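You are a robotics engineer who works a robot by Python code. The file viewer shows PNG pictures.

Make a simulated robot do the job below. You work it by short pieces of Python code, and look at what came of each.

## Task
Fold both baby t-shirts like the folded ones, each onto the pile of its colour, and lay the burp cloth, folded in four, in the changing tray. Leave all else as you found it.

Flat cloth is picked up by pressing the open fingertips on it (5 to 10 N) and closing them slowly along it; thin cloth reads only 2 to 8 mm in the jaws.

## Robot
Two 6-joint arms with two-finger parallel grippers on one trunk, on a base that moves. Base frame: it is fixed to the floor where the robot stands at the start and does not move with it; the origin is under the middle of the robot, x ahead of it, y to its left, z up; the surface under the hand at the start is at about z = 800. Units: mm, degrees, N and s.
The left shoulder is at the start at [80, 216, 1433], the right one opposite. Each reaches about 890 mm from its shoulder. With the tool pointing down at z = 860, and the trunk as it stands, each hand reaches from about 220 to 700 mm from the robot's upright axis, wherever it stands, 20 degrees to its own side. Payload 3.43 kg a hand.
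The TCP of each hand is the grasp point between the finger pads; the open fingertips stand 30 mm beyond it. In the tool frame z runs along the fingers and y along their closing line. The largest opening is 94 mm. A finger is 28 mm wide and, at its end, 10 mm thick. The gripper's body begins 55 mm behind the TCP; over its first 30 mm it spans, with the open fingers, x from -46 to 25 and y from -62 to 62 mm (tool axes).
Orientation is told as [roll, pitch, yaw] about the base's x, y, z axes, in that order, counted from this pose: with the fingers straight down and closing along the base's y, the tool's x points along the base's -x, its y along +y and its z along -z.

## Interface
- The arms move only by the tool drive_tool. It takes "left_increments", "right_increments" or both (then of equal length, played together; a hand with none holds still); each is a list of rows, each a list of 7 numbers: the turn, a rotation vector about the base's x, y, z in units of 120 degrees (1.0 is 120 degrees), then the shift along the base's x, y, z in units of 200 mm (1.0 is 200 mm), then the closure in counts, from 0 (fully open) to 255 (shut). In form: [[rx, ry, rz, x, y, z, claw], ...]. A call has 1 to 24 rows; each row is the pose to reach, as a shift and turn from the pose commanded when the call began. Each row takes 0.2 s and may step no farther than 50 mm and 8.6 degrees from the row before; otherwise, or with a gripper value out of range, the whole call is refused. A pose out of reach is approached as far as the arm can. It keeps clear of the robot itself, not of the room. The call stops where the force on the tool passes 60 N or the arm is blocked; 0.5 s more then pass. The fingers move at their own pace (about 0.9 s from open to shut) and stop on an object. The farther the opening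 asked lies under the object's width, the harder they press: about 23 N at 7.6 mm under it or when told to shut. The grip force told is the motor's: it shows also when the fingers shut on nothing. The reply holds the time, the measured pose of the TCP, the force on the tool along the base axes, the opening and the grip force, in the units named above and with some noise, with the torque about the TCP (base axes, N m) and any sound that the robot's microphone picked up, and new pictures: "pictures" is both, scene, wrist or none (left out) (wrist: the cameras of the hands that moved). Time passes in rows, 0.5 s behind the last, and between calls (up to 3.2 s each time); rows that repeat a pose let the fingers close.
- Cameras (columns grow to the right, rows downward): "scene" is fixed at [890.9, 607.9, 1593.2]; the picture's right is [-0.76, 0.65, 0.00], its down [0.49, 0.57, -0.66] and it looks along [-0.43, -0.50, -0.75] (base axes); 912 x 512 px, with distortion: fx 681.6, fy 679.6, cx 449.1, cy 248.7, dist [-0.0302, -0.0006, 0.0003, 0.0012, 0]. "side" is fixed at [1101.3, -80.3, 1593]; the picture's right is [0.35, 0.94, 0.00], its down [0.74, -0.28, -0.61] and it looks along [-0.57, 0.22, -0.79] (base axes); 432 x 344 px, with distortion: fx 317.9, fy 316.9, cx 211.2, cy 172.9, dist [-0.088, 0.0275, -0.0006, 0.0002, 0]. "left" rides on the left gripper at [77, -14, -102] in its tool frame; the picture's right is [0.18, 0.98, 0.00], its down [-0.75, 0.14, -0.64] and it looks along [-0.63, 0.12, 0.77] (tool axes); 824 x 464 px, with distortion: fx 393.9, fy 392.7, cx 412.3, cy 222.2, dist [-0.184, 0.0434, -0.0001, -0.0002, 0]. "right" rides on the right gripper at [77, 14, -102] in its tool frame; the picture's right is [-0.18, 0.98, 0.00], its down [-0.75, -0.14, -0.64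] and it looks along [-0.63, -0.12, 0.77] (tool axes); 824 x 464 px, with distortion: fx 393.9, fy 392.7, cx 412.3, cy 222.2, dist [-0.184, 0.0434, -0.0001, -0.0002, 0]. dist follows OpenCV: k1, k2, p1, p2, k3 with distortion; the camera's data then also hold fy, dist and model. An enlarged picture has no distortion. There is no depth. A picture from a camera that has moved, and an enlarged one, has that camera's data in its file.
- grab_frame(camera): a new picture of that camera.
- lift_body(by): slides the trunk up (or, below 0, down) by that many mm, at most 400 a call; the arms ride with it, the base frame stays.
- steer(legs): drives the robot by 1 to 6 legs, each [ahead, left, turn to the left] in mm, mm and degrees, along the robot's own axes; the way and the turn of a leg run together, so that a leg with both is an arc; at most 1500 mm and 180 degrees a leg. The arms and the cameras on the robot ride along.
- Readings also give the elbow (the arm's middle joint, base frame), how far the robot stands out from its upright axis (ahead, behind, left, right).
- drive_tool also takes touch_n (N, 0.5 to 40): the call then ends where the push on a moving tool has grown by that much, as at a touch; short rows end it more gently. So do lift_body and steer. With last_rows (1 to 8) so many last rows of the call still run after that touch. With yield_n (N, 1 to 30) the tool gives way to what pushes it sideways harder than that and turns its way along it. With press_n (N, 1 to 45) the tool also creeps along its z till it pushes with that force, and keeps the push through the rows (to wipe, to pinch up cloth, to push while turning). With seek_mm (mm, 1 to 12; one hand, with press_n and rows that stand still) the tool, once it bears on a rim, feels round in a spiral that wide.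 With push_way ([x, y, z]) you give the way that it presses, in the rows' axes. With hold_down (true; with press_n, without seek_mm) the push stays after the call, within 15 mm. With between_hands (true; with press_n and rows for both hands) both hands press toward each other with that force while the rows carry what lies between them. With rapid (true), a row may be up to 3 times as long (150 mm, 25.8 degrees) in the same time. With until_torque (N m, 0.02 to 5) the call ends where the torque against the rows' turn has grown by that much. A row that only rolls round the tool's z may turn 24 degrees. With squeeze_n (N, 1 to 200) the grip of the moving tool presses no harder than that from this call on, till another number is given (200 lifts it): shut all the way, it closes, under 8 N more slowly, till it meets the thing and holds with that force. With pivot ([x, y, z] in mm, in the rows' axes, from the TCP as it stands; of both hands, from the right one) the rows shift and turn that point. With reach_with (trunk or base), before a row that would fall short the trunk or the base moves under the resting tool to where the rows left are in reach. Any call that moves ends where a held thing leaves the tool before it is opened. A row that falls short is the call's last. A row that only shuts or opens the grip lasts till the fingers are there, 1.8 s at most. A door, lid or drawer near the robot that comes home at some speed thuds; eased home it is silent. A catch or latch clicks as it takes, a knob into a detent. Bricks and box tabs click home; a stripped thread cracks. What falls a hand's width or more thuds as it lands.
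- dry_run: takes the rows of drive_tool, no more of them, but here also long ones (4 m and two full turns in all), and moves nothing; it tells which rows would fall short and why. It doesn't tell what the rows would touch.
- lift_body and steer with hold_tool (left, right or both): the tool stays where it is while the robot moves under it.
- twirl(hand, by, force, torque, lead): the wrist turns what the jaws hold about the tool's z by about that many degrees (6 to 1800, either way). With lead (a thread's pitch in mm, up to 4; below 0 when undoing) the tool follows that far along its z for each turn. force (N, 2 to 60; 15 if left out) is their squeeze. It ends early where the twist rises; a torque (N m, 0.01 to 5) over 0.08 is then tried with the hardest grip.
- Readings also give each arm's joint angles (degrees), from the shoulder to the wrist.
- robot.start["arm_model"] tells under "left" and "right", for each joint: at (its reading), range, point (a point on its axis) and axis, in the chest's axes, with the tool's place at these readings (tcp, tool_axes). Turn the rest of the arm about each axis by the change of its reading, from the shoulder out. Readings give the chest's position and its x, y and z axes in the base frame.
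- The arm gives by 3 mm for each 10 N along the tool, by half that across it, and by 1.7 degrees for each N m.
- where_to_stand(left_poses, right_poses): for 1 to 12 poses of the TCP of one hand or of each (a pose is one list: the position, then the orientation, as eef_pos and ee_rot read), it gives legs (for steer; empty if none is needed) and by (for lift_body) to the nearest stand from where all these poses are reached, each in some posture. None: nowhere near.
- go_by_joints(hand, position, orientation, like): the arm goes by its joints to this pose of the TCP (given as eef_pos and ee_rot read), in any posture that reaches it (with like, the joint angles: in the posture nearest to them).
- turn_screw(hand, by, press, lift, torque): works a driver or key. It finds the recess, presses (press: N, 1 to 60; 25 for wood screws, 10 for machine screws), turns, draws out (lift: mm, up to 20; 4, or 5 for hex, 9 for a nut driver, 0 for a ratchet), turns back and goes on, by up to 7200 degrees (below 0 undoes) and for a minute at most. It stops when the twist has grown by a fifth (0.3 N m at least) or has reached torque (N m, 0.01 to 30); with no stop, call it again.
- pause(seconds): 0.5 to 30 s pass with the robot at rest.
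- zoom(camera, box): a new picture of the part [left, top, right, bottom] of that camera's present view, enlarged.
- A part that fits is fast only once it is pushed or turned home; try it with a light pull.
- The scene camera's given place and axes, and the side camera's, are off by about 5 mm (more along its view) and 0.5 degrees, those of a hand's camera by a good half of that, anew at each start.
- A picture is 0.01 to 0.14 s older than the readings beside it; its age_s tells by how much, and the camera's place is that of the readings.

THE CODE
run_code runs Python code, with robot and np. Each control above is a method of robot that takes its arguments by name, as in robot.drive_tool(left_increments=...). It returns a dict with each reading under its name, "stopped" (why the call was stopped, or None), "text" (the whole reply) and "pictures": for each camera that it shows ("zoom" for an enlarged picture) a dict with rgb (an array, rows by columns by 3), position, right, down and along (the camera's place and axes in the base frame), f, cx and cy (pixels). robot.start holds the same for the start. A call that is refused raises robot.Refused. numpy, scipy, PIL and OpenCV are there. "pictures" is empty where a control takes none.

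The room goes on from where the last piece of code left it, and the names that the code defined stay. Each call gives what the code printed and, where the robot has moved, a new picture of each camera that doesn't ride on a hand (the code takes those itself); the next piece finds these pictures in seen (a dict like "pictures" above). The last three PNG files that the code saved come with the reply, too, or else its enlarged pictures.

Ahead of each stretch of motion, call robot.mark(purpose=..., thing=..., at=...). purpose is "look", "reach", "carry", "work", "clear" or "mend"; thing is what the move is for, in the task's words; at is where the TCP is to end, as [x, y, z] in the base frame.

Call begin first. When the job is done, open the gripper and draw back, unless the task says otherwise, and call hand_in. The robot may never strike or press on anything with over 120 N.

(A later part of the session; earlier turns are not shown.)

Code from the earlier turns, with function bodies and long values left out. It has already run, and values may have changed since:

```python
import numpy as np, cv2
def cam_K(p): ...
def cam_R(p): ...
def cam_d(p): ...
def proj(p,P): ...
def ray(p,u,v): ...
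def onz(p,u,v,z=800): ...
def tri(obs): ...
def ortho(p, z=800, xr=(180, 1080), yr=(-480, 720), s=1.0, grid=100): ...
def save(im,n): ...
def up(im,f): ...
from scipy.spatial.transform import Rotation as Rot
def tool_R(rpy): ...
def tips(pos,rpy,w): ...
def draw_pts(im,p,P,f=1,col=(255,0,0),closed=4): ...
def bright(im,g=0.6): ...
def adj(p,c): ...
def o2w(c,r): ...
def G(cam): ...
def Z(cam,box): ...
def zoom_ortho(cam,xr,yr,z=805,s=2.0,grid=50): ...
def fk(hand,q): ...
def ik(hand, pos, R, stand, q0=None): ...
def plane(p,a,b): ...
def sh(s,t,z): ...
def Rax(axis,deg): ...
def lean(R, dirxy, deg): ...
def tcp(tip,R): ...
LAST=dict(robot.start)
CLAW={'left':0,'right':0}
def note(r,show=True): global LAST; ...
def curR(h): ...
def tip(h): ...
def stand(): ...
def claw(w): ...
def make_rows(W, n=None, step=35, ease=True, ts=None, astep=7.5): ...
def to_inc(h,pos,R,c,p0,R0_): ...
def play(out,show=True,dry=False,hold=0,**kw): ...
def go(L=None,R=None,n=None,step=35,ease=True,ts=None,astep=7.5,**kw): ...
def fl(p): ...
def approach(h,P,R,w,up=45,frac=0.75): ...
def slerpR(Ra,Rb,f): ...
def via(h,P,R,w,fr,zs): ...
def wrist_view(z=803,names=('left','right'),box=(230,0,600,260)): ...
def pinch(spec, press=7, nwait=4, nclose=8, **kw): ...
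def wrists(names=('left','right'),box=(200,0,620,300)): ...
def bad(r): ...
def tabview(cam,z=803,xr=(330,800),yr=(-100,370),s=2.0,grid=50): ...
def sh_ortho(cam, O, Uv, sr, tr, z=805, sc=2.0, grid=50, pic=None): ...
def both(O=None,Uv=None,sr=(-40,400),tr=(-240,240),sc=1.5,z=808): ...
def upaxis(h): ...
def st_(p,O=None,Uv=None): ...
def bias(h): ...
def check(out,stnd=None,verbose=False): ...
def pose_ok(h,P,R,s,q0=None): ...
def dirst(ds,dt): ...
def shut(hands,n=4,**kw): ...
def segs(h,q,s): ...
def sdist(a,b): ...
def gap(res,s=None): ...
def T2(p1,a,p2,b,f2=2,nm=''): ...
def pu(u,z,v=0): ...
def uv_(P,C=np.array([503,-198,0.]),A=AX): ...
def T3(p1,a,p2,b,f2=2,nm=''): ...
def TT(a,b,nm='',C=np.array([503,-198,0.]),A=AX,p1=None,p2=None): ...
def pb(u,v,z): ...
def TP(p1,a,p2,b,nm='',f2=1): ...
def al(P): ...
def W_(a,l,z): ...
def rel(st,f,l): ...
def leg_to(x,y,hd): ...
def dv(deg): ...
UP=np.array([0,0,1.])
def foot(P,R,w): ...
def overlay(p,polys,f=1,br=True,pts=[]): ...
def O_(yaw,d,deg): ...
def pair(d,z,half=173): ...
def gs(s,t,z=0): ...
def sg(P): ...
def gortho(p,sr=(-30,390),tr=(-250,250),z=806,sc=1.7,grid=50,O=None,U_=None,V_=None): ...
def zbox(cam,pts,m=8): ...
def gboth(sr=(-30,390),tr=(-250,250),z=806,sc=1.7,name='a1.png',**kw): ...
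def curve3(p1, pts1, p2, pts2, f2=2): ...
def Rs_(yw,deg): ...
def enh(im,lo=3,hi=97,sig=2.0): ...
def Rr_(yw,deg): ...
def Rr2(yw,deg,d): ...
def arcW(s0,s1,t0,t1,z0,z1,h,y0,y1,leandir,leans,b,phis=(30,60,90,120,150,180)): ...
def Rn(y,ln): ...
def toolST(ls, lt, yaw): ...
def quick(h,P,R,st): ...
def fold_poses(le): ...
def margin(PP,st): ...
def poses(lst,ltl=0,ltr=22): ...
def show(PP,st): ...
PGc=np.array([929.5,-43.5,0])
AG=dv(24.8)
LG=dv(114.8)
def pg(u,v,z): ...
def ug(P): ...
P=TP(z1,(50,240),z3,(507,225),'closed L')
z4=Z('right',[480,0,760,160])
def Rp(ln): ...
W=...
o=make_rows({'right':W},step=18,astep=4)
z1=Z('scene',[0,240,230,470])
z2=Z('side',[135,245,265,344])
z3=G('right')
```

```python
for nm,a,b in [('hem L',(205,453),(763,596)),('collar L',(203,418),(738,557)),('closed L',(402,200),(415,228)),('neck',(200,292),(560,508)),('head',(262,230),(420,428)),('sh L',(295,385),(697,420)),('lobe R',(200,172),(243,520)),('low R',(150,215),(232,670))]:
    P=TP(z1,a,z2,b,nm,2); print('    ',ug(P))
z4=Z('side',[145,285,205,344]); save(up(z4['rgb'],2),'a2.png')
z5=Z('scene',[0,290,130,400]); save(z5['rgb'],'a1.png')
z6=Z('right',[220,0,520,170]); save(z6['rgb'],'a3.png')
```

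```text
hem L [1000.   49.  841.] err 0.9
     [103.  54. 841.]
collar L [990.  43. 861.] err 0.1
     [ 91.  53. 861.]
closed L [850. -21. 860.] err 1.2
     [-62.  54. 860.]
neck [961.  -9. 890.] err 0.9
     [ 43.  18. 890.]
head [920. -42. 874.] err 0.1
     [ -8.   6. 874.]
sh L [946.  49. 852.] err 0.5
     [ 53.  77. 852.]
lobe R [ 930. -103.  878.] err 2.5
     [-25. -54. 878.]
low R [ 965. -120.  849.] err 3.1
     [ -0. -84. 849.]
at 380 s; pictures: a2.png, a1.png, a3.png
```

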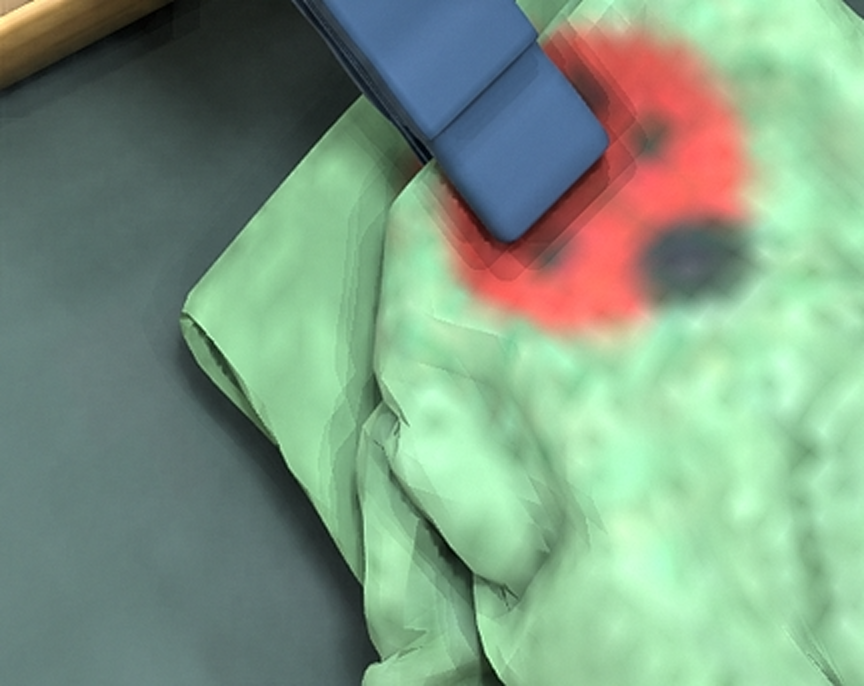

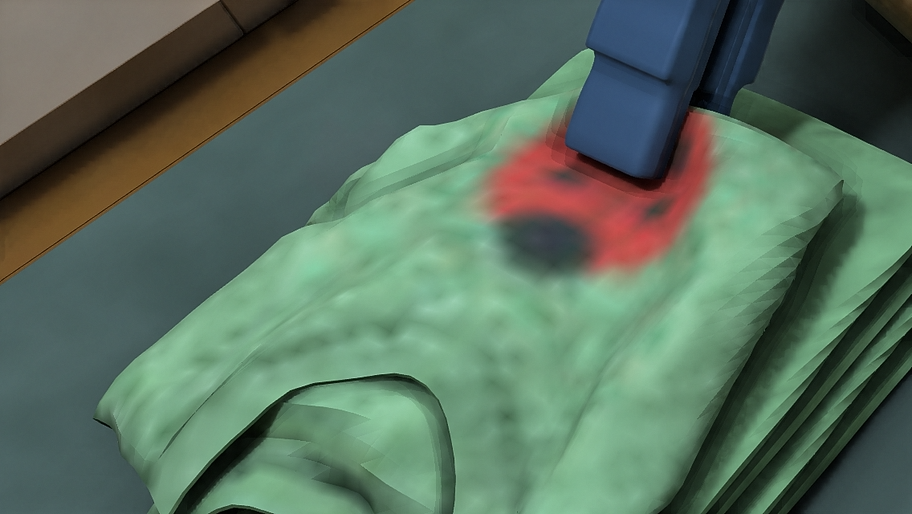

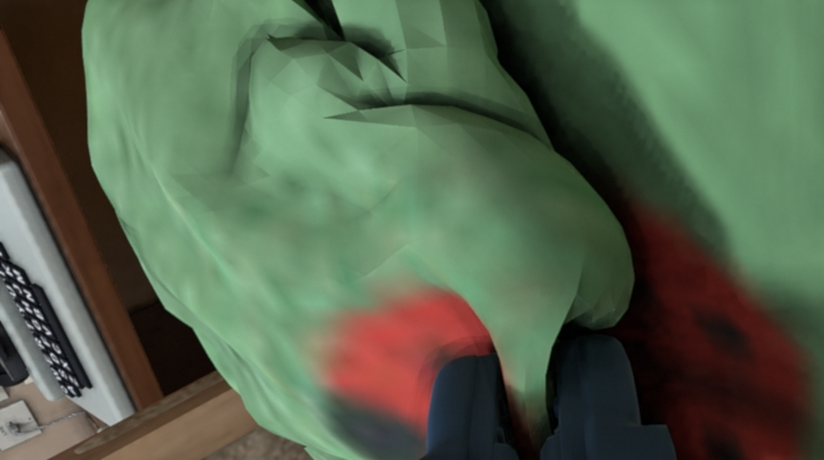

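```python
Rq=lean(tool_R([0,0,114.8-22]),dv(24.8-22)[:2],50)
W=[(pg(-63,0,859),Rq,None)]
o=make_rows({'right':W},n=6)
play(o,dry=True); gp=gap(check(o))
r=play(o)
print(ug(tip('right')))
z1=Z('scene',[0,240,230,470]); save(z1['rgb'],'a1.png')
z2=Z('side',[135,245,265,344]); save(up(z2['rgb'],2),'a2.png')
z3=G('right'); save(z3['rgb'],'a3.png')
```

```text
dry 6 rows: every row is in reach
right err 0.0 min [  30.    6.    0.   80.    3.  -47. -133.] max [ 38.  11.   0.  86.  33. -42. -94.] elbow z 1036.0
arm gap [315 315 315 315 315 315]
t 381.3 stopped: None
  left tip [351.3 605.9 902.2] rot [-0.1, 0.0, -20.1] F [-0.1, 0.6, 0.0] w 30.1 g 0.1
  right tip [871.7 -69.8 857.5] rot [-50.2, 0.0, 92.9] F [-0.4, -0.4, 0.6] w 7.2 g 6.9
  | right joints allow a turn about the tool's z of: [260.0, -70.0]
[-63.   0. 857.]
at 382 s; pictures: scene, side, a1.png, a2.png, a3.png
```

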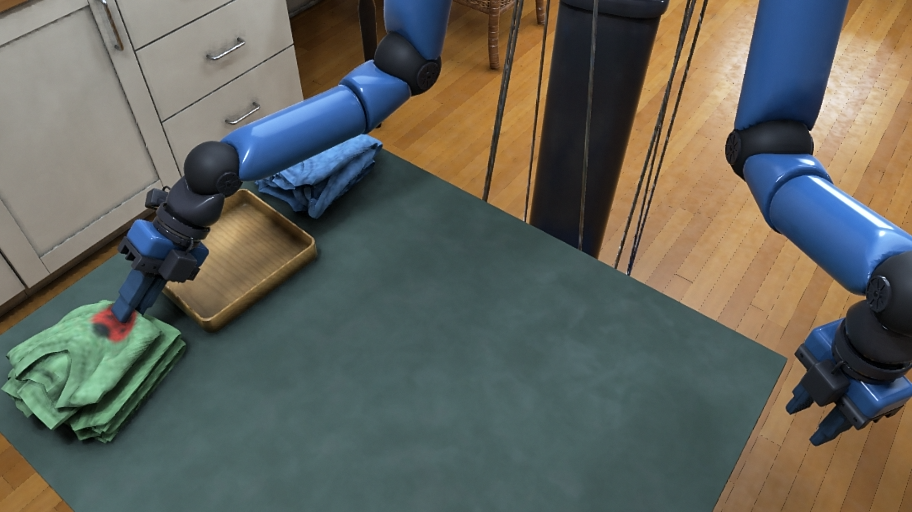

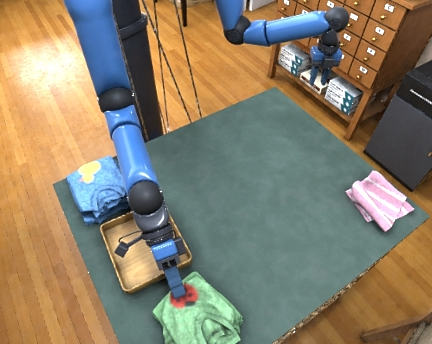

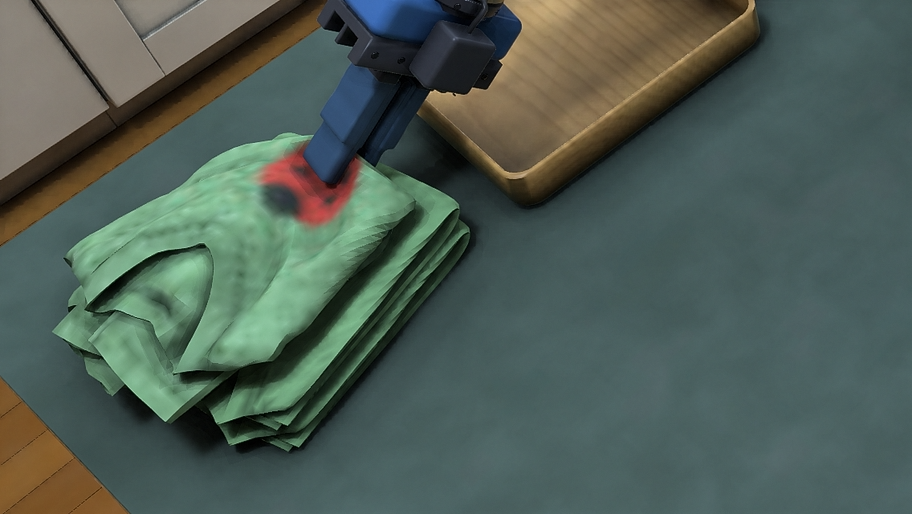

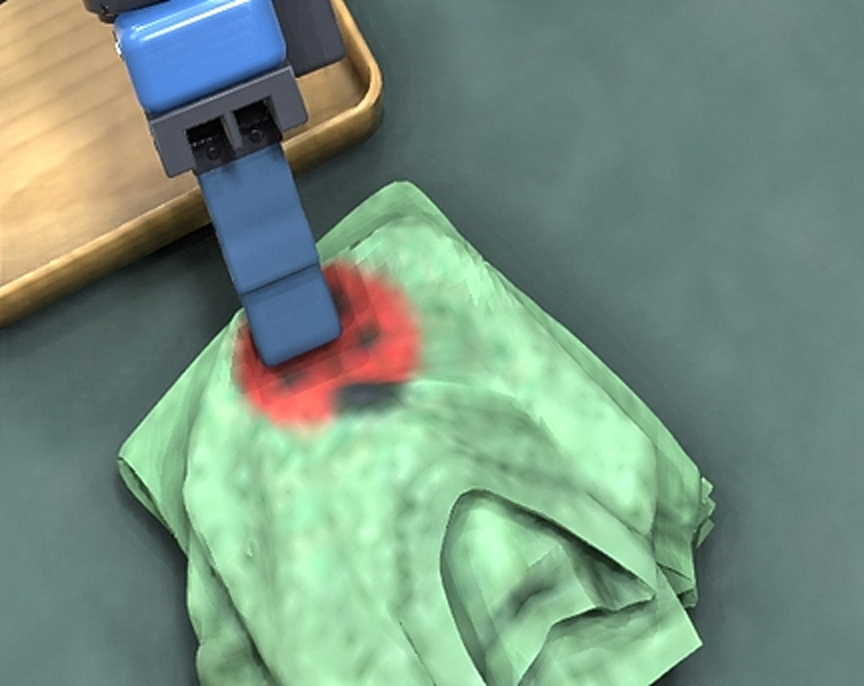

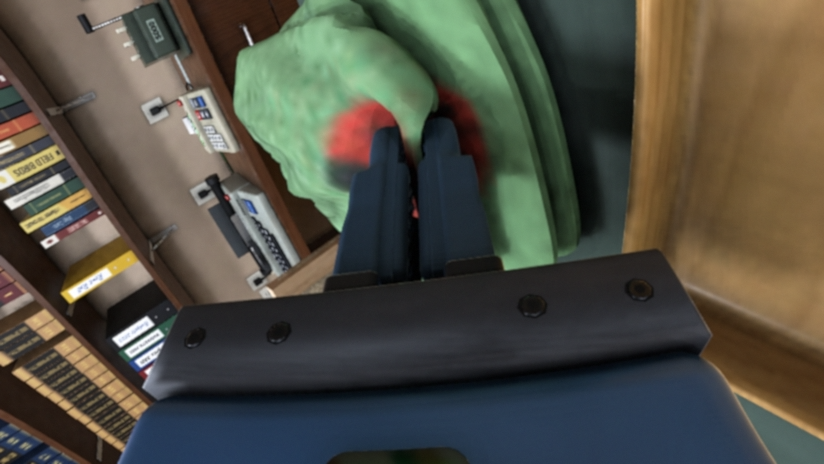

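```python
for nm,a,b in [('hem L',(168,422),(702,643)),('collar L',(174,373),(654,594)),('closed L',(414,205),(420,222)),('neck',(205,245),(478,490)),('head',(282,200),(365,398)),('sh L',(272,360),(655,460)),('lobe R',(235,147),(187,490))]:
    P=TP(z1,a,z2,b,nm,2); print('    ',ug(P))
for nm,a,z in [('collar R',(86,308),870),('sh R',(65,260),870),('hem R',(53,332),838),('side R',(170,190),860),('hem x',(112,394),825)]: print(nm,ug(onz(z1,*a,z)))
save(np.hstack([gortho(z1,(-130,140),(-130,130),z=z_,sc=2.6,O=PGc,U_=AG,V_=-LG) for z_ in (838,865)]),'a1.png')
```

```text
hem L [1007.   23.  848.] err 0.3
     [ 99.  28. 848.]
collar L [992.  12. 868.] err 0.2
     [ 80.  24. 868.]
closed L [847. -18. 854.] err 1.5
     [-65.  58. 854.]
neck [948. -32. 896.] err 1.2
     [ 22.   3. 896.]
head [904. -56. 873.] err 0.4
     [-29.  -0. 873.]
sh L [951.  30. 856.] err 1.7
     [ 50.  57. 856.]
lobe R [ 909. -119.  866.] err 0.4
     [-50. -60. 866.]
collar R [ 70. -48. 870.]
sh R [ 53. -84. 870.]
hem R [ 82. -82. 838.]
side R [-12. -77. 860.]
hem x [ 94. -32. 825.]
at 382 s; pictures: a1.png
```

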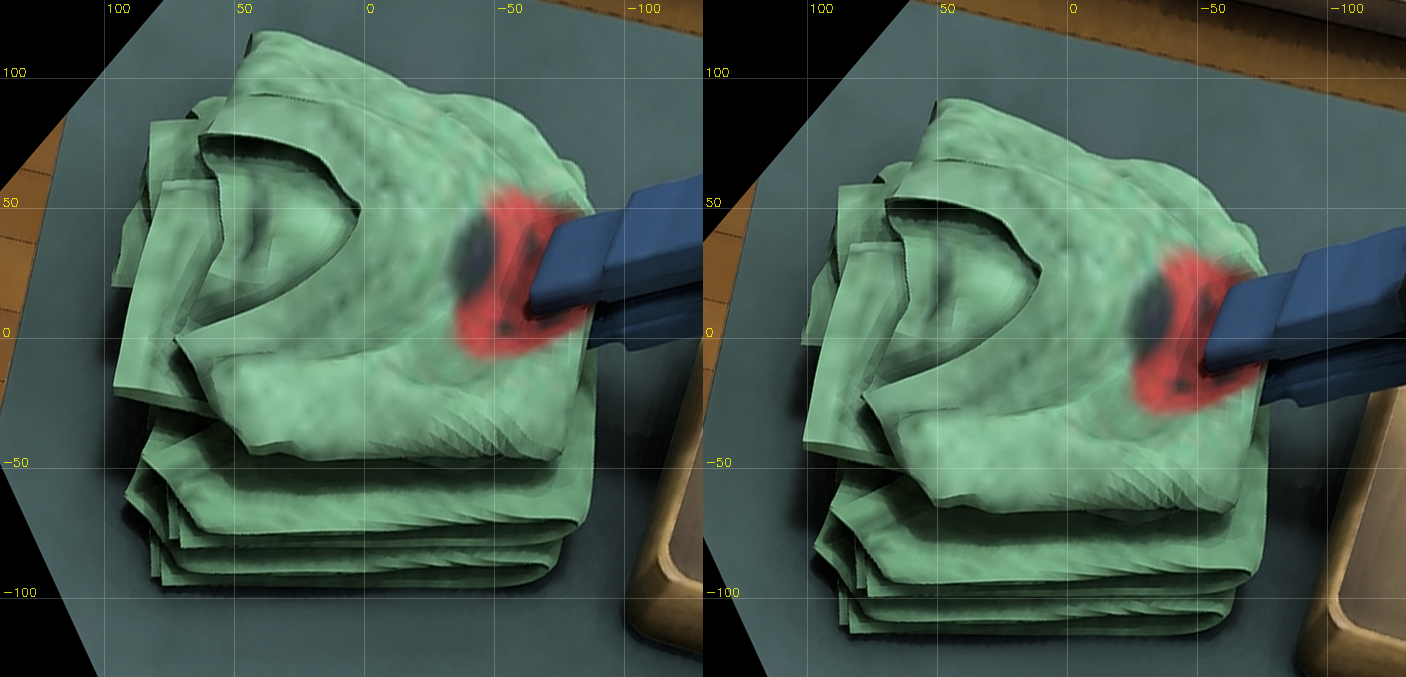

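```python
print(tip('right'), ug(tip('right')), stand(), CLAW)
ps=G('scene'); pd=G('side'); pr=G('right')
```

```text
[871.7189888  -69.83390833 857.49670902] [-63.   0. 857.] (121.4, 64.1, 30.3, 1392.3) {'left': 173.61702127659575, 'right': 255.0}
at 382 s; pictures: none, as the robot has not moved
```

```python
a,b=gboth((-160,160),(-150,150),860,2.2,'a1.png',O=PGc,U_=AG,V_=LG)
save(pr['rgb'],'a2.png'); save(ps['rgb'],'a3.png')
print(curR('right').round(2), LAST['right_ft_force'])
```

```text
[[ 0.05 -0.64  0.77]
 [-1.   -0.03  0.04]
 [-0.   -0.77 -0.64]] [-0.4, -0.4, 0.6]
at 382 s; pictures: a1.png, a2.png, a3.png
```

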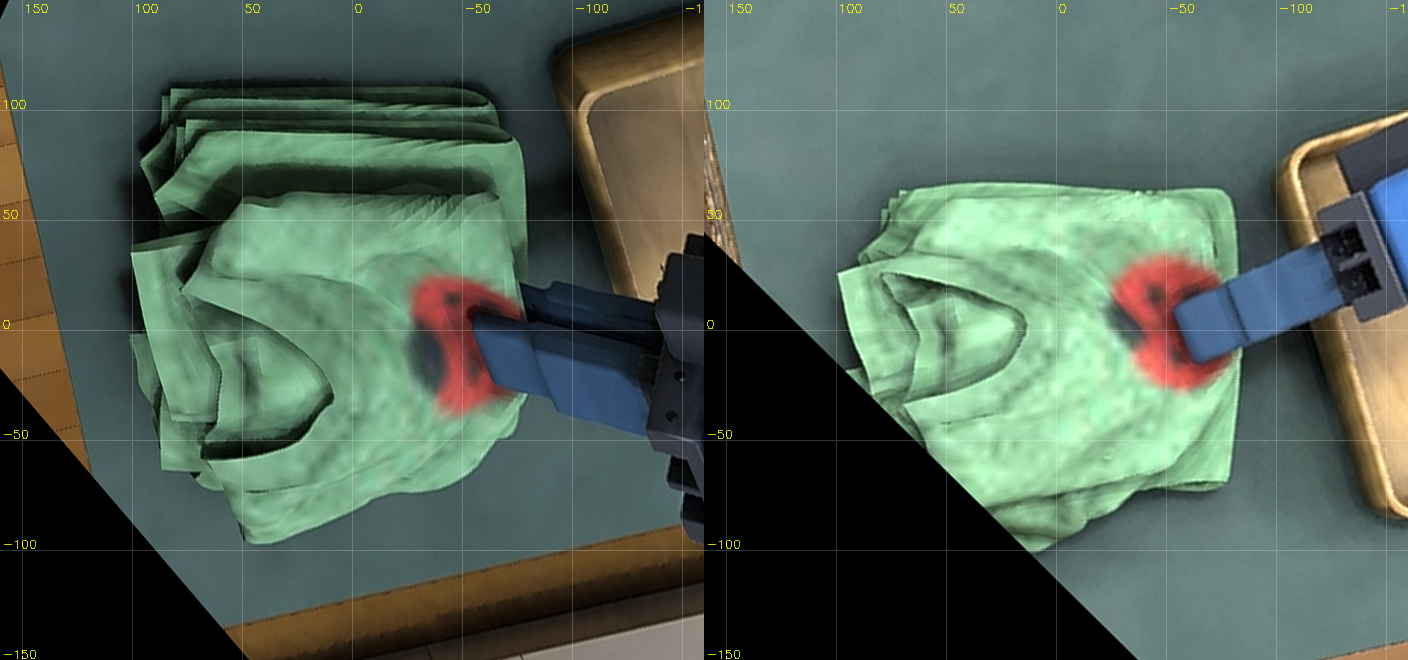

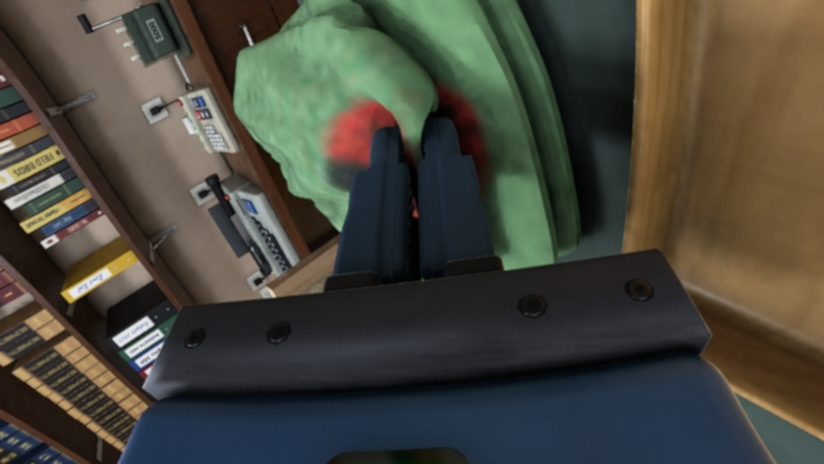

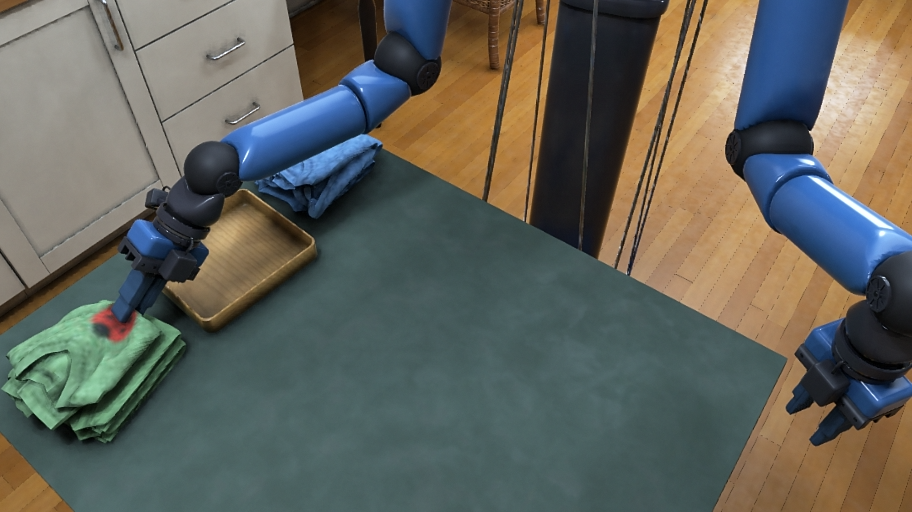

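```python
Rq2=O_(92.8+10,12.8,50)
P0=pg(-63,6,858)
robot.mark(purpose='carry',thing='green t-shirt onto the green pile',at=[float(x) for x in tcp(P0,Rq2)])
r=go(R=[(P0,Rq2,None)],n=4)
P1=P0+UP*5; d=-dv(12.8)
P2=P1+d*35+UP*6; P3=P1+d*65+UP*25; P4=P1+d*75+UP*70
robot.mark(purpose='clear',thing='green t-shirt',at=[float(x) for x in tcp(P4,Rq2)])
o=make_rows({'right':[(P1,None,32),(P1,None,32),(P2,None,None),(P3,None,None),(P4,None,None)]},ts=[3,1.5,3,2,2],ease=False)
r=play(o)
a,b=gboth((-160,160),(-150,150),860,2.2,'a1.png',O=PGc,U_=AG,V_=LG)
pr=G('right'); save(pr['rgb'],'a2.png')
```

```text
t 382.9 stopped: None
  left tip [351.4 605.7 902.3] rot [-0.1, 0.0, -20.1] F [-0.1, -0.3, 0.2] w 30.1 g 0.0
  right tip [869.1 -63.9 857.7] rot [-49.8, 0.0, 102.8] F [0.0, -0.5, 0.3] w 7.2 g 6.9
  | right joints allow a turn about the tool's z of: [280.0, -60.0]
t 385.8 stopped: None
  left tip [351.3 605.8 902.3] rot [-0.1, 0.0, -20.1] F [-0.5, 0.2, -0.1] w 30.1 g 0.1
  right tip [795.8 -82.1 932.6] rot [-49.7, 0.0, 102.8] F [0.2, 0.3, 0.4] w 31.1 g 0.2
  | right joints allow a turn about the tool's z of: [280.0, -60.0]
at 386 s; pictures: scene, side, a1.png, a2.png
```

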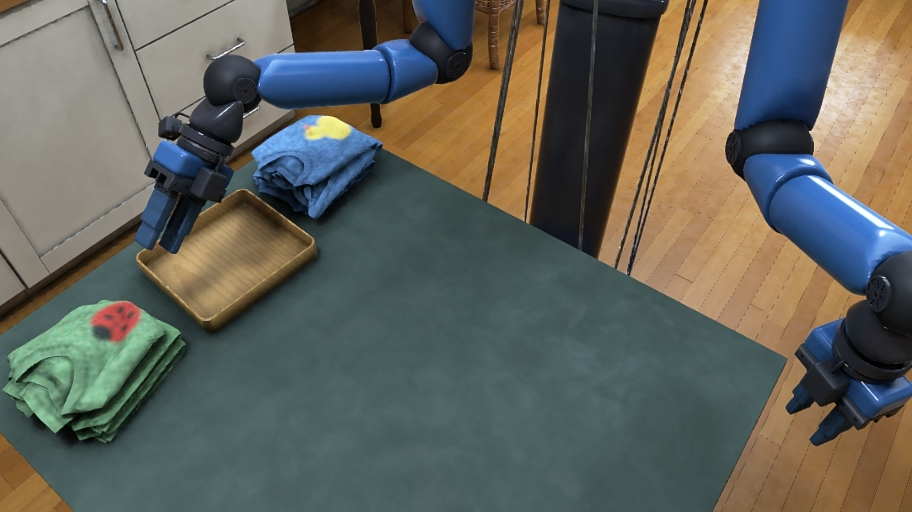

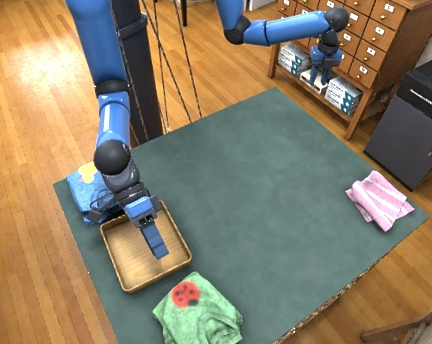

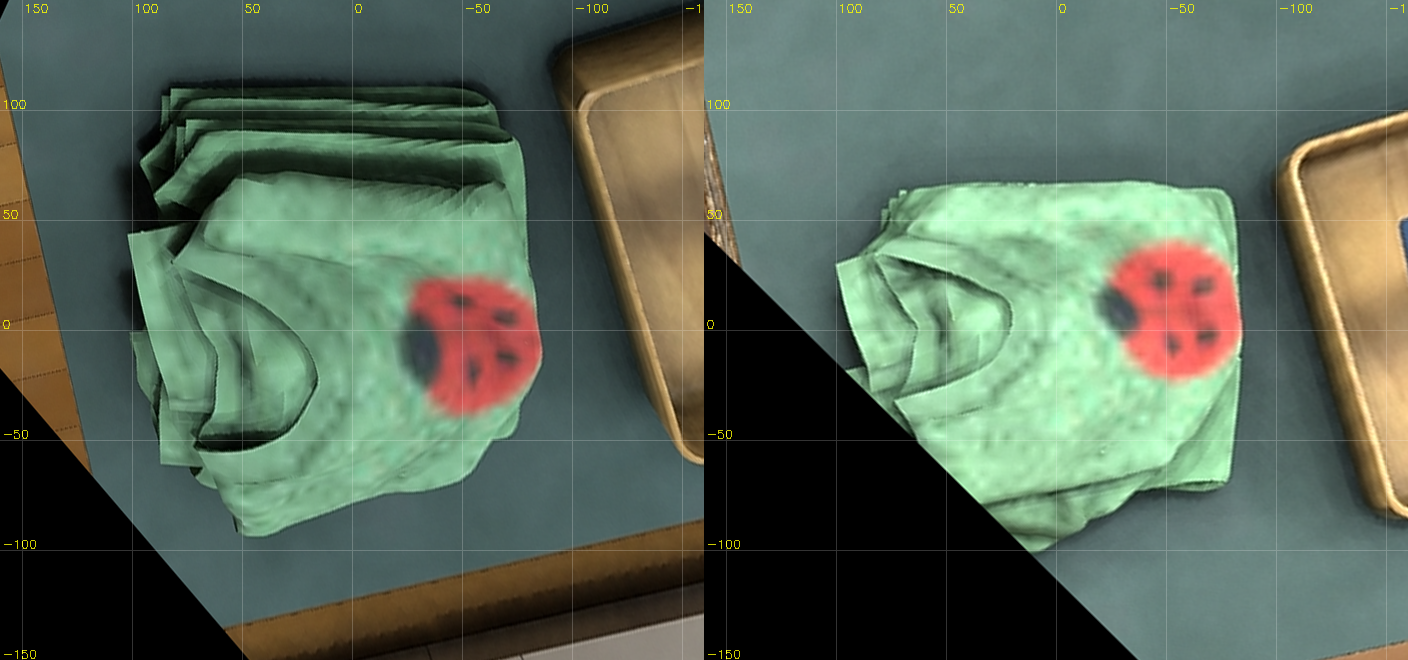

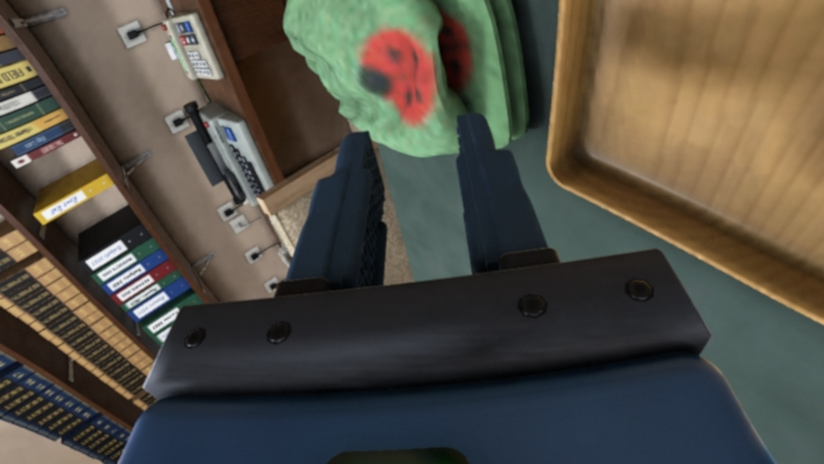

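```python
za=Z('scene',(0,280,210,460)); zb=Z('side',(135,255,265,344))
save(za['rgb'],'a1.png'); save(up(zb['rgb'],2) if False else zb['rgb'],'a2.png')
zc=Z('scene',(230,95,400,235)); save(zc['rgb'],'a3.png')
print(za['rgb'].shape,zb['rgb'].shape)
```

```text
(514, 912, 3) (343, 432, 3)
at 386 s; pictures: a1.png, a2.png, a3.png
```

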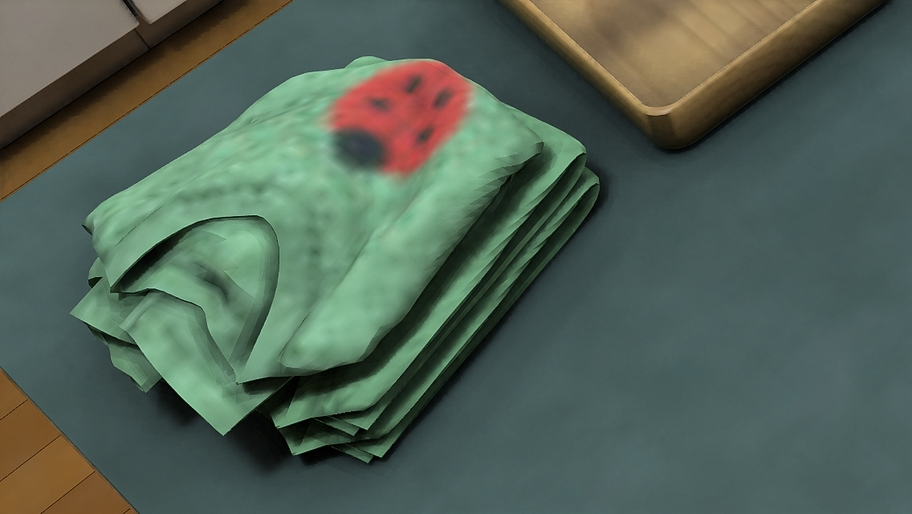

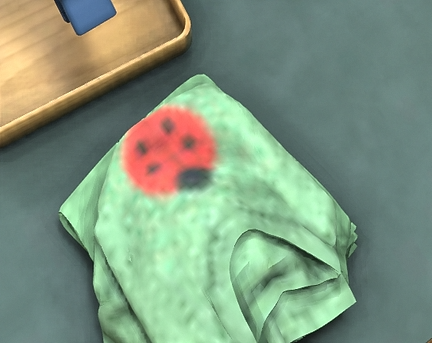

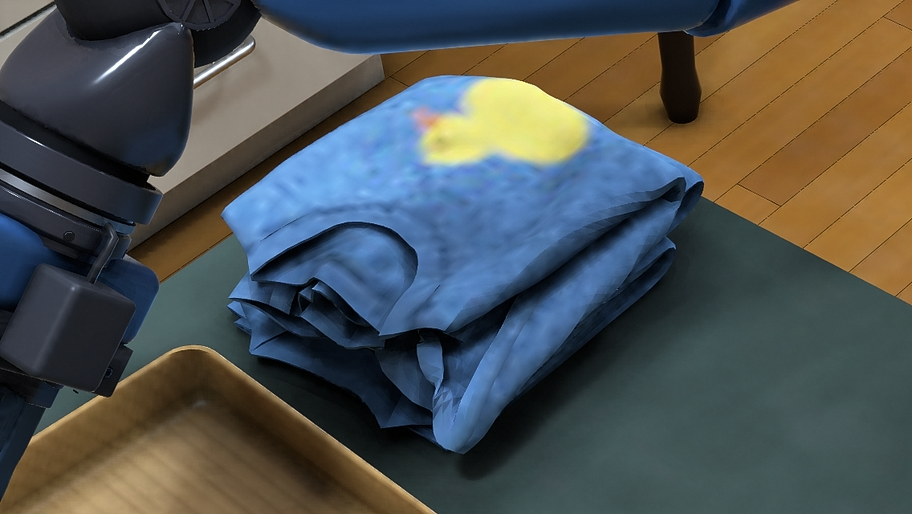

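```python
prs=[((360,148),(194,179),'head'),((378,103),(152,168),'spot1'),((413,84),(141,148),'spot2'),((441,99),(168,127),'spot3'),((426,134),(188,143),'spot4'),((264,217),(245,232),'neck'),((238,382),(339,277),'collarL'),((224,434),(355,300),'hemL'),((212,278),(275,275),'label')]
for a_,b_,n_ in prs:
    P=TP(za,a_,zb,b_,n_); print('   ',ug(P))
```

```text
head [905. -48. 877.] err 0.9
    [-24.   6. 877.]
spot1 [888. -72. 873.] err 0.0
    [-49.  -8. 873.]
spot2 [872. -75. 869.] err 0.3
    [-66.  -4. 869.]
spot3 [866. -54. 874.] err 0.7
    [-62.  17. 874.]
spot4 [879. -44. 869.] err 0.8
    [-46.  21. 869.]
neck [950. -29. 890.] err 0.8
    [ 25.   5. 890.]
collarL [991.  21. 862.] err 0.9
    [ 83.  33. 862.]
hemL [1006.   28.  846.] err 0.0
    [ 99.  33. 846.]
label [979. -19. 882.] err 0.8
    [ 55.   1. 882.]
at 386 s; pictures: none, as the robot has not moved
```

```python
Rq3=O_(104.8,14.8,18)
Pa=pg(16,-3,903)
print(pose_ok('right',pg(16,-3,855),Rq3,stand(),np.array(LAST['right_joint angles'],float)))
robot.mark(purpose='work',thing='green t-shirt (pat flat)',at=[float(x) for x in tcp(pg(16,-3,856),Rq3)])
r=go(R=[(pg(-50,-6,930),slerpR(curR('right'),Rq3,0.6),24),(Pa,Rq3,20)])
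r=go(R=[(pg(16,-3,852),None,None)],n=8,ease=False,touch_n=4)
za=Z('scene',(0,280,210,460)); save(za['rgb'],'a1.png')
```

```text
(array([  28.,   40.,    0.,   45.,    4.,  -68., -103.]), 0.0)
t 388.1 stopped: None
  left tip [351.6 605.9 902.1] rot [-0.1, 0.0, -20.1] F [-0.1, 0.1, 0.8] w 30.1 g 0.1
  right tip [945.7 -39.7 901.7] rot [-17.9, 0.0, 104.9] F [-0.4, -0.6, 0.2] w 20.1 g 0.1
  | right joints allow a turn about the tool's z of: [270.0, -70.0]
t 390.8 stopped: stopped in row 8 (right hand): the force on the tool changed by as much as was asked; the commanded pose now lies on the row's line, as far along as the tool got
  left tip [351.2 605.7 902.2] rot [-0.1, 0.0, -20.1] F [0.6, -0.5, 0.5] w 30.1 g 0.0
  right tip [946.2 -39.4 860.3] rot [-17.9, 0.1, 104.9] F [-0.7, 0.3, 3.1] w 20.0 g 0.1
  | right joints allow a turn about the tool's z of: [270.0, -70.0] | stopped in row 8 (right hand): the force on the tool changed by as much as was asked; the commanded pose now lies on the row's line, as far along as the tool got
at 391 s; pictures: scene, side, a1.png
```

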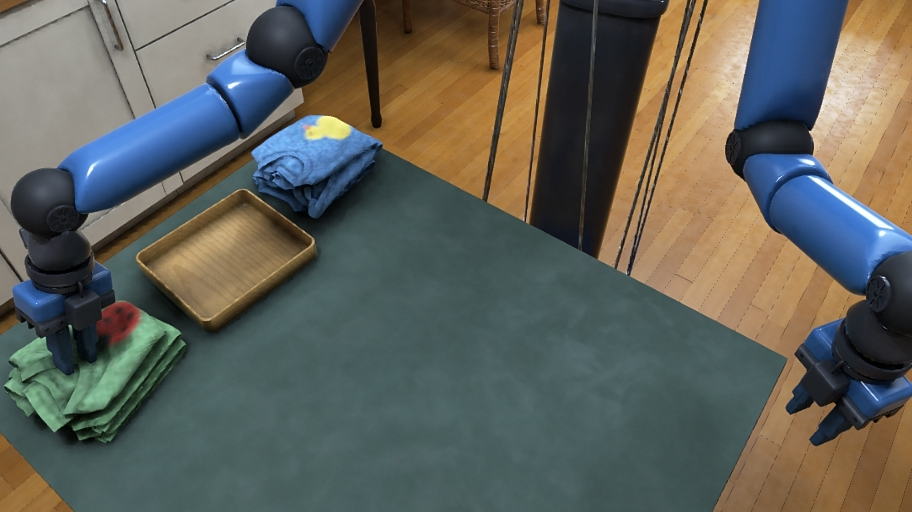

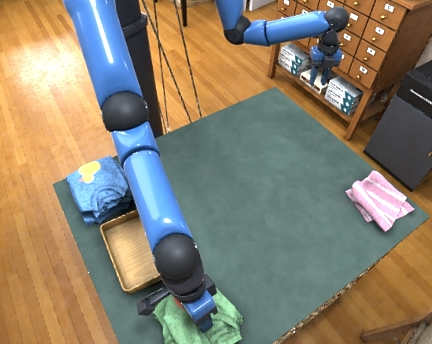

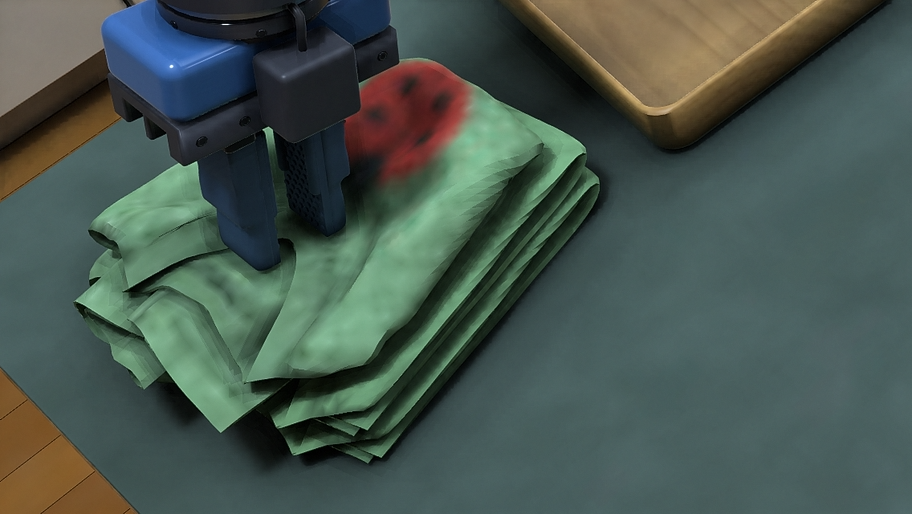

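```python
zs=Z('side',(340,165,420,235)); save(up(zs['rgb'],2),'a1.png')
AT=dv(12.5); LT=dv(102.5)
print(al(np.array([800,580,800.])), W_(0,0,800), W_(1,0,800)-W_(0,0,800))
save(ortho(zs,806,(660,960),(430,730),3.0,50),'a2.png')
```

```text
[907. 392.] [  0.   0. 800.] [0.976 0.217 0.   ]
at 391 s; pictures: a1.png, a2.png
```

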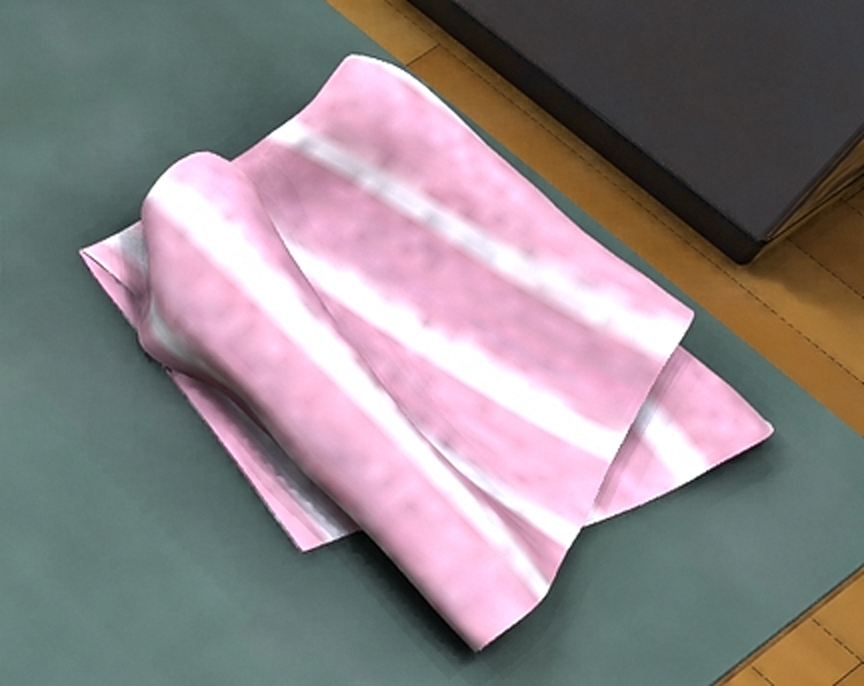

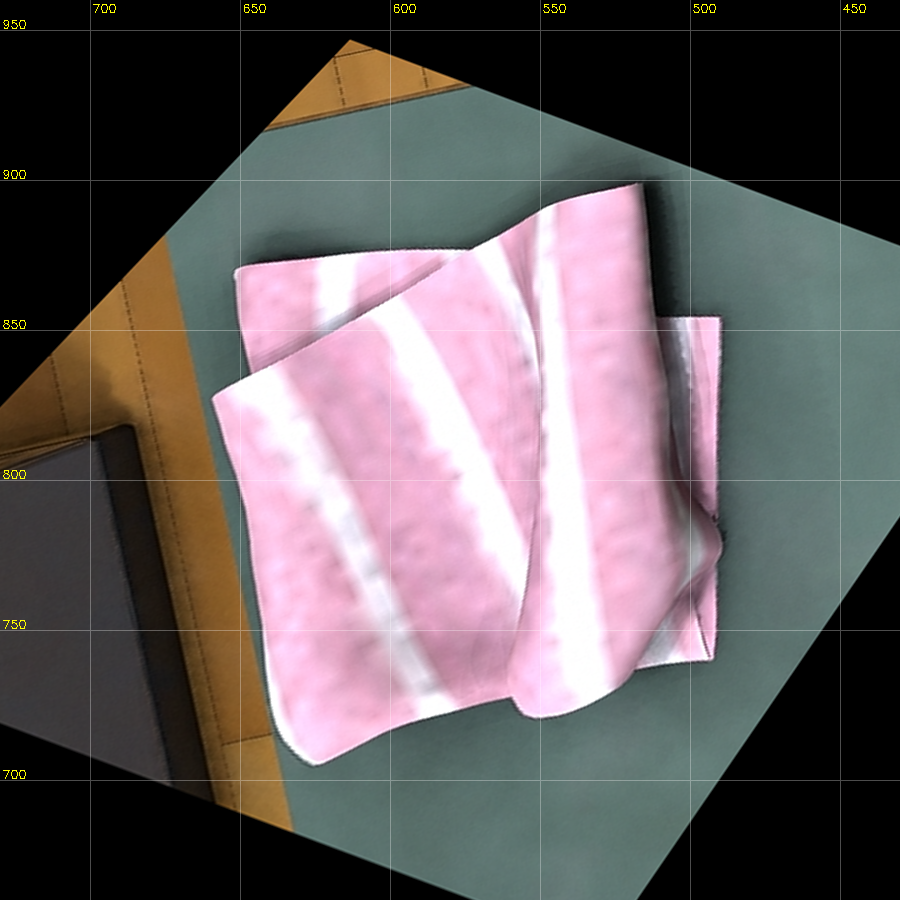

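```python
pl=G('left'); save(pl['rgb'],'a1.png')
pts=[(705,630,800),(741,490,800),(900,510,840),(870,655,840)]
print(proj(pl,np.array(pts,float)).round())
bx=zbox('left',pts,10); print(bx)
zl=Z('left',bx); save(zl['rgb'],'a2.png')
pd=G('side')
for uv in [(409,191),(366,152),(432,175),(345,140),(272,78)]: P=onz(pd,*uv,0); print(uv,P.round(),al(P))
print(LAST['stands out'] if 'stands out' in LAST else [k for k in LAST])
```

```text
[[481. 370.]
 [373. 393.]
 [409. 461.]
 [505. 447.]]
[362, 359, 515, 464]
(409, 191) [ 517. 1466.    0.] [ 823. 1319.]
(366, 152) [ 149. 1410.    0.] [ 452. 1344.]
(432, 175) [ 473. 1707.    0.] [ 832. 1564.]
(345, 140) [   3. 1339.    0.] [ 294. 1306.]
(272, 78) [-816. 1188.    0.] [-539. 1336.]
[684.0, 344.0, 425.0, 593.0]
at 391 s; pictures: a1.png, a2.png
```

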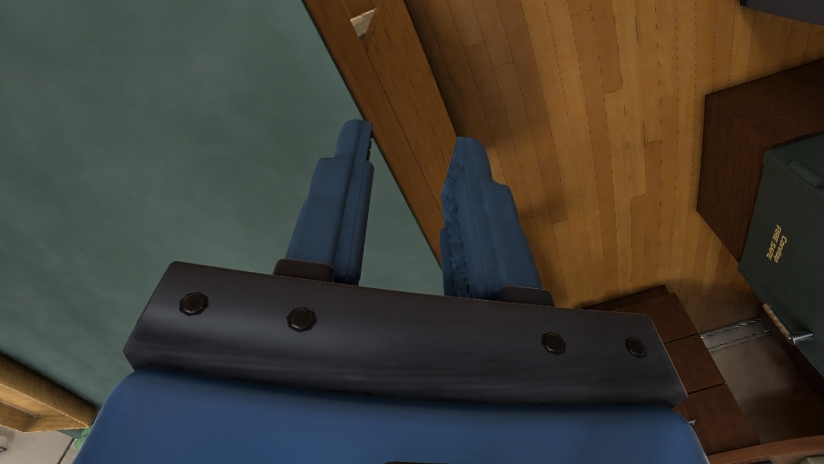

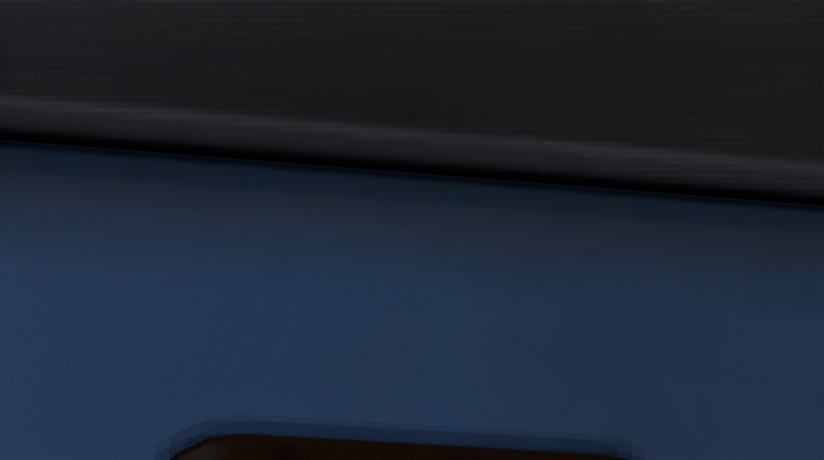

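```python
S2=(*W_(143,135,0)[:2],15.0,stand()[3]); S1=stand(); print(S2)
def pre(P,R,Sa,Sb):
    # pose to take at stand Sa so that, riding along, it ends as (P,R) at stand Sb
    Rz=Rot.from_euler('z',Sa[2]-Sb[2],degrees=True).as_matrix()
    return Rz@(np.array(P,float)-np.array([Sb[0],Sb[1],0]))+np.array([Sa[0],Sa[1],0]), Rz@R
PL,RL=pre((610,520,960),O_(15,15,22),S1,S2)
PR,RR=pre((560,-40,985),O_(80,15,5),S1,S2)
print(PL,PR)
t0=tip('right'); l0=tip('left')
o=make_rows({'right':[(t0+UP*50-dv(14)*8,None,None),(t0+UP*105-dv(14)*110,slerpR(curR('right'),RR,0.4),None),(PR,RR,35)],
             'left':[(l0+(PL-l0)*0.15+UP*10,slerpR(curR('left'),RL,0.15),None),(l0+(PL-l0)*0.45+UP*20,slerpR(curR('left'),RL,0.45),None),(PL,RL,35)]},step=42)
gap(check(o)); play(o,dry=True)
```

```text
(np.float64(110.27299999999998), np.float64(162.791), 15.0, 1391.6)
[509.15755675 540.51307853 960.        ] [608.69859381 -12.8327283  985.        ]
right err 35.4 min [  19.   -7.    0.   52.    2. -115. -103.] max [ 30.  39.   0. 135.   4. -73. -83.] elbow z 1027.0
left err 0.0 min [   0.   12.    0.  103.    0. -114.  -66.] max [ 18.  13.   0. 109.   5. -99.  -0.] elbow z 1045.0
arm gap [315 315 315 315 315 315 315 315 315 315 315 315]
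dry 12 rows: right hand would fall short: row 8, 9, 10, 11, 12 (row 8: joint 5 at its end (1 is at the shoulder); short by 23.0 mm and 1.0 degrees; the last pose is in reach with the trunk moved by 100.0 mm; with reach_with the robot looks for a place from which the rows are in reach)
at 391 s; pictures: scene, side
```

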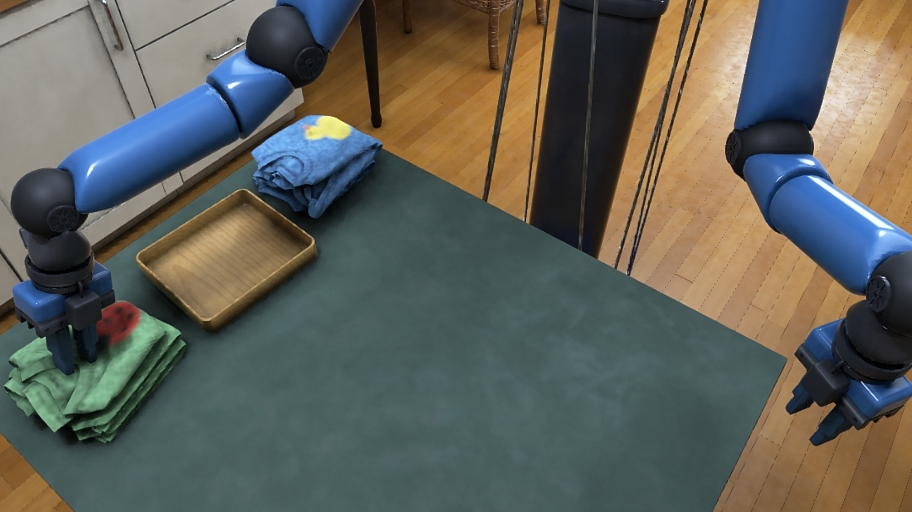

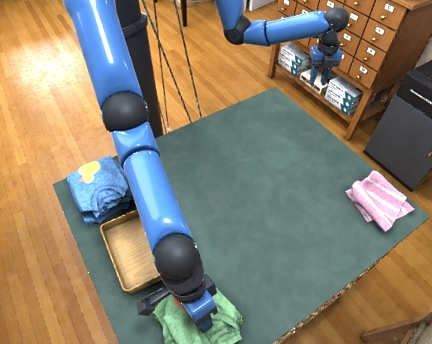

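```python
PR,RR=pre((590,30,975),O_(80,15,25),S1,S2)
o=make_rows({'right':[(t0+UP*50-dv(14)*8,None,None),(t0+UP*100-dv(5)*110,slerpR(curR('right'),RR,0.5),None),(PR,RR,35)],
             'left':[(l0+(PL-l0)*0.15+UP*10,slerpR(curR('left'),RL,0.15),None),(l0+(PL-l0)*0.45+UP*20,slerpR(curR('left'),RL,0.45),None),(PL,RL,35)]},step=42)
gap(check(o)); rd=play(o,dry=True)
if 'short' not in rd['text']:
    robot.mark(purpose='clear',thing='green t-shirt',at=[float(x) for x in tcp(PR,RR)])
    r=play(o)
    if not bad(r):
        robot.mark(purpose='reach',thing='burp cloth',at=[float(x) for x in tcp(np.array([610,520,960.]),O_(15,15,22))])
        r=note(robot.steer(legs=[leg_to(*S2[:3])])); print(stand())
        pl=G('left'); save(pl['rgb'],'a1.png')
        pts=[(705,650,800),(730,480,800),(900,490,840),(890,665,840)]
        zl=Z('left',zbox('left',pts,10)); save(zl['rgb'],'a2.png')
        za=Z('scene',(0,280,210,460)); save(za['rgb'],'a3.png')
```

```text
right err 0.0 min [   8.  -10.    0.   52.    4. -104. -103.] max [ 31.  39.   0. 136.  10. -74. -72.] elbow z 1028.0
left err 0.0 min [   0.   12.    0.  103.    0. -114.  -66.] max [ 18.  13.   0. 109.   5. -99.  -0.] elbow z 1045.0
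arm gap [315 315 315 315 315 315 315 315 315 315 315 315]
dry 12 rows: every row is in reach
t 393.7 stopped: None
  left tip [509.7 540.8 959.5] rot [0.1, -21.8, 30.2] F [0.0, 0.0, 0.2] w 34.3 g 0.1
  right tip [619.4  62.5 973.4] rot [-23.0, -10.4, 97.4] F [0.6, -0.5, 0.6] w 35.1 g 0.1
  | left joints allow a turn about the tool's z of: [170.0, -170.0] | right joints allow a turn about the tool's z of: [240.0, -100.0]
t 395.5 stopped: None
  left tip [611.3 519.4 960.3] rot [0.2, -21.7, 14.6] F [0.8, 0.9, -0.3] w 34.3 g 0.0
  right tip [589.1  30.8 974.2] rot [-22.9, -10.3, 81.9] F [0.5, 0.1, 0.1] w 35.1 g 0.1
(113.8, 164.3, 14.6, 1392.3)
at 396 s; pictures: scene, side, a1.png, a2.png, a3.png
```

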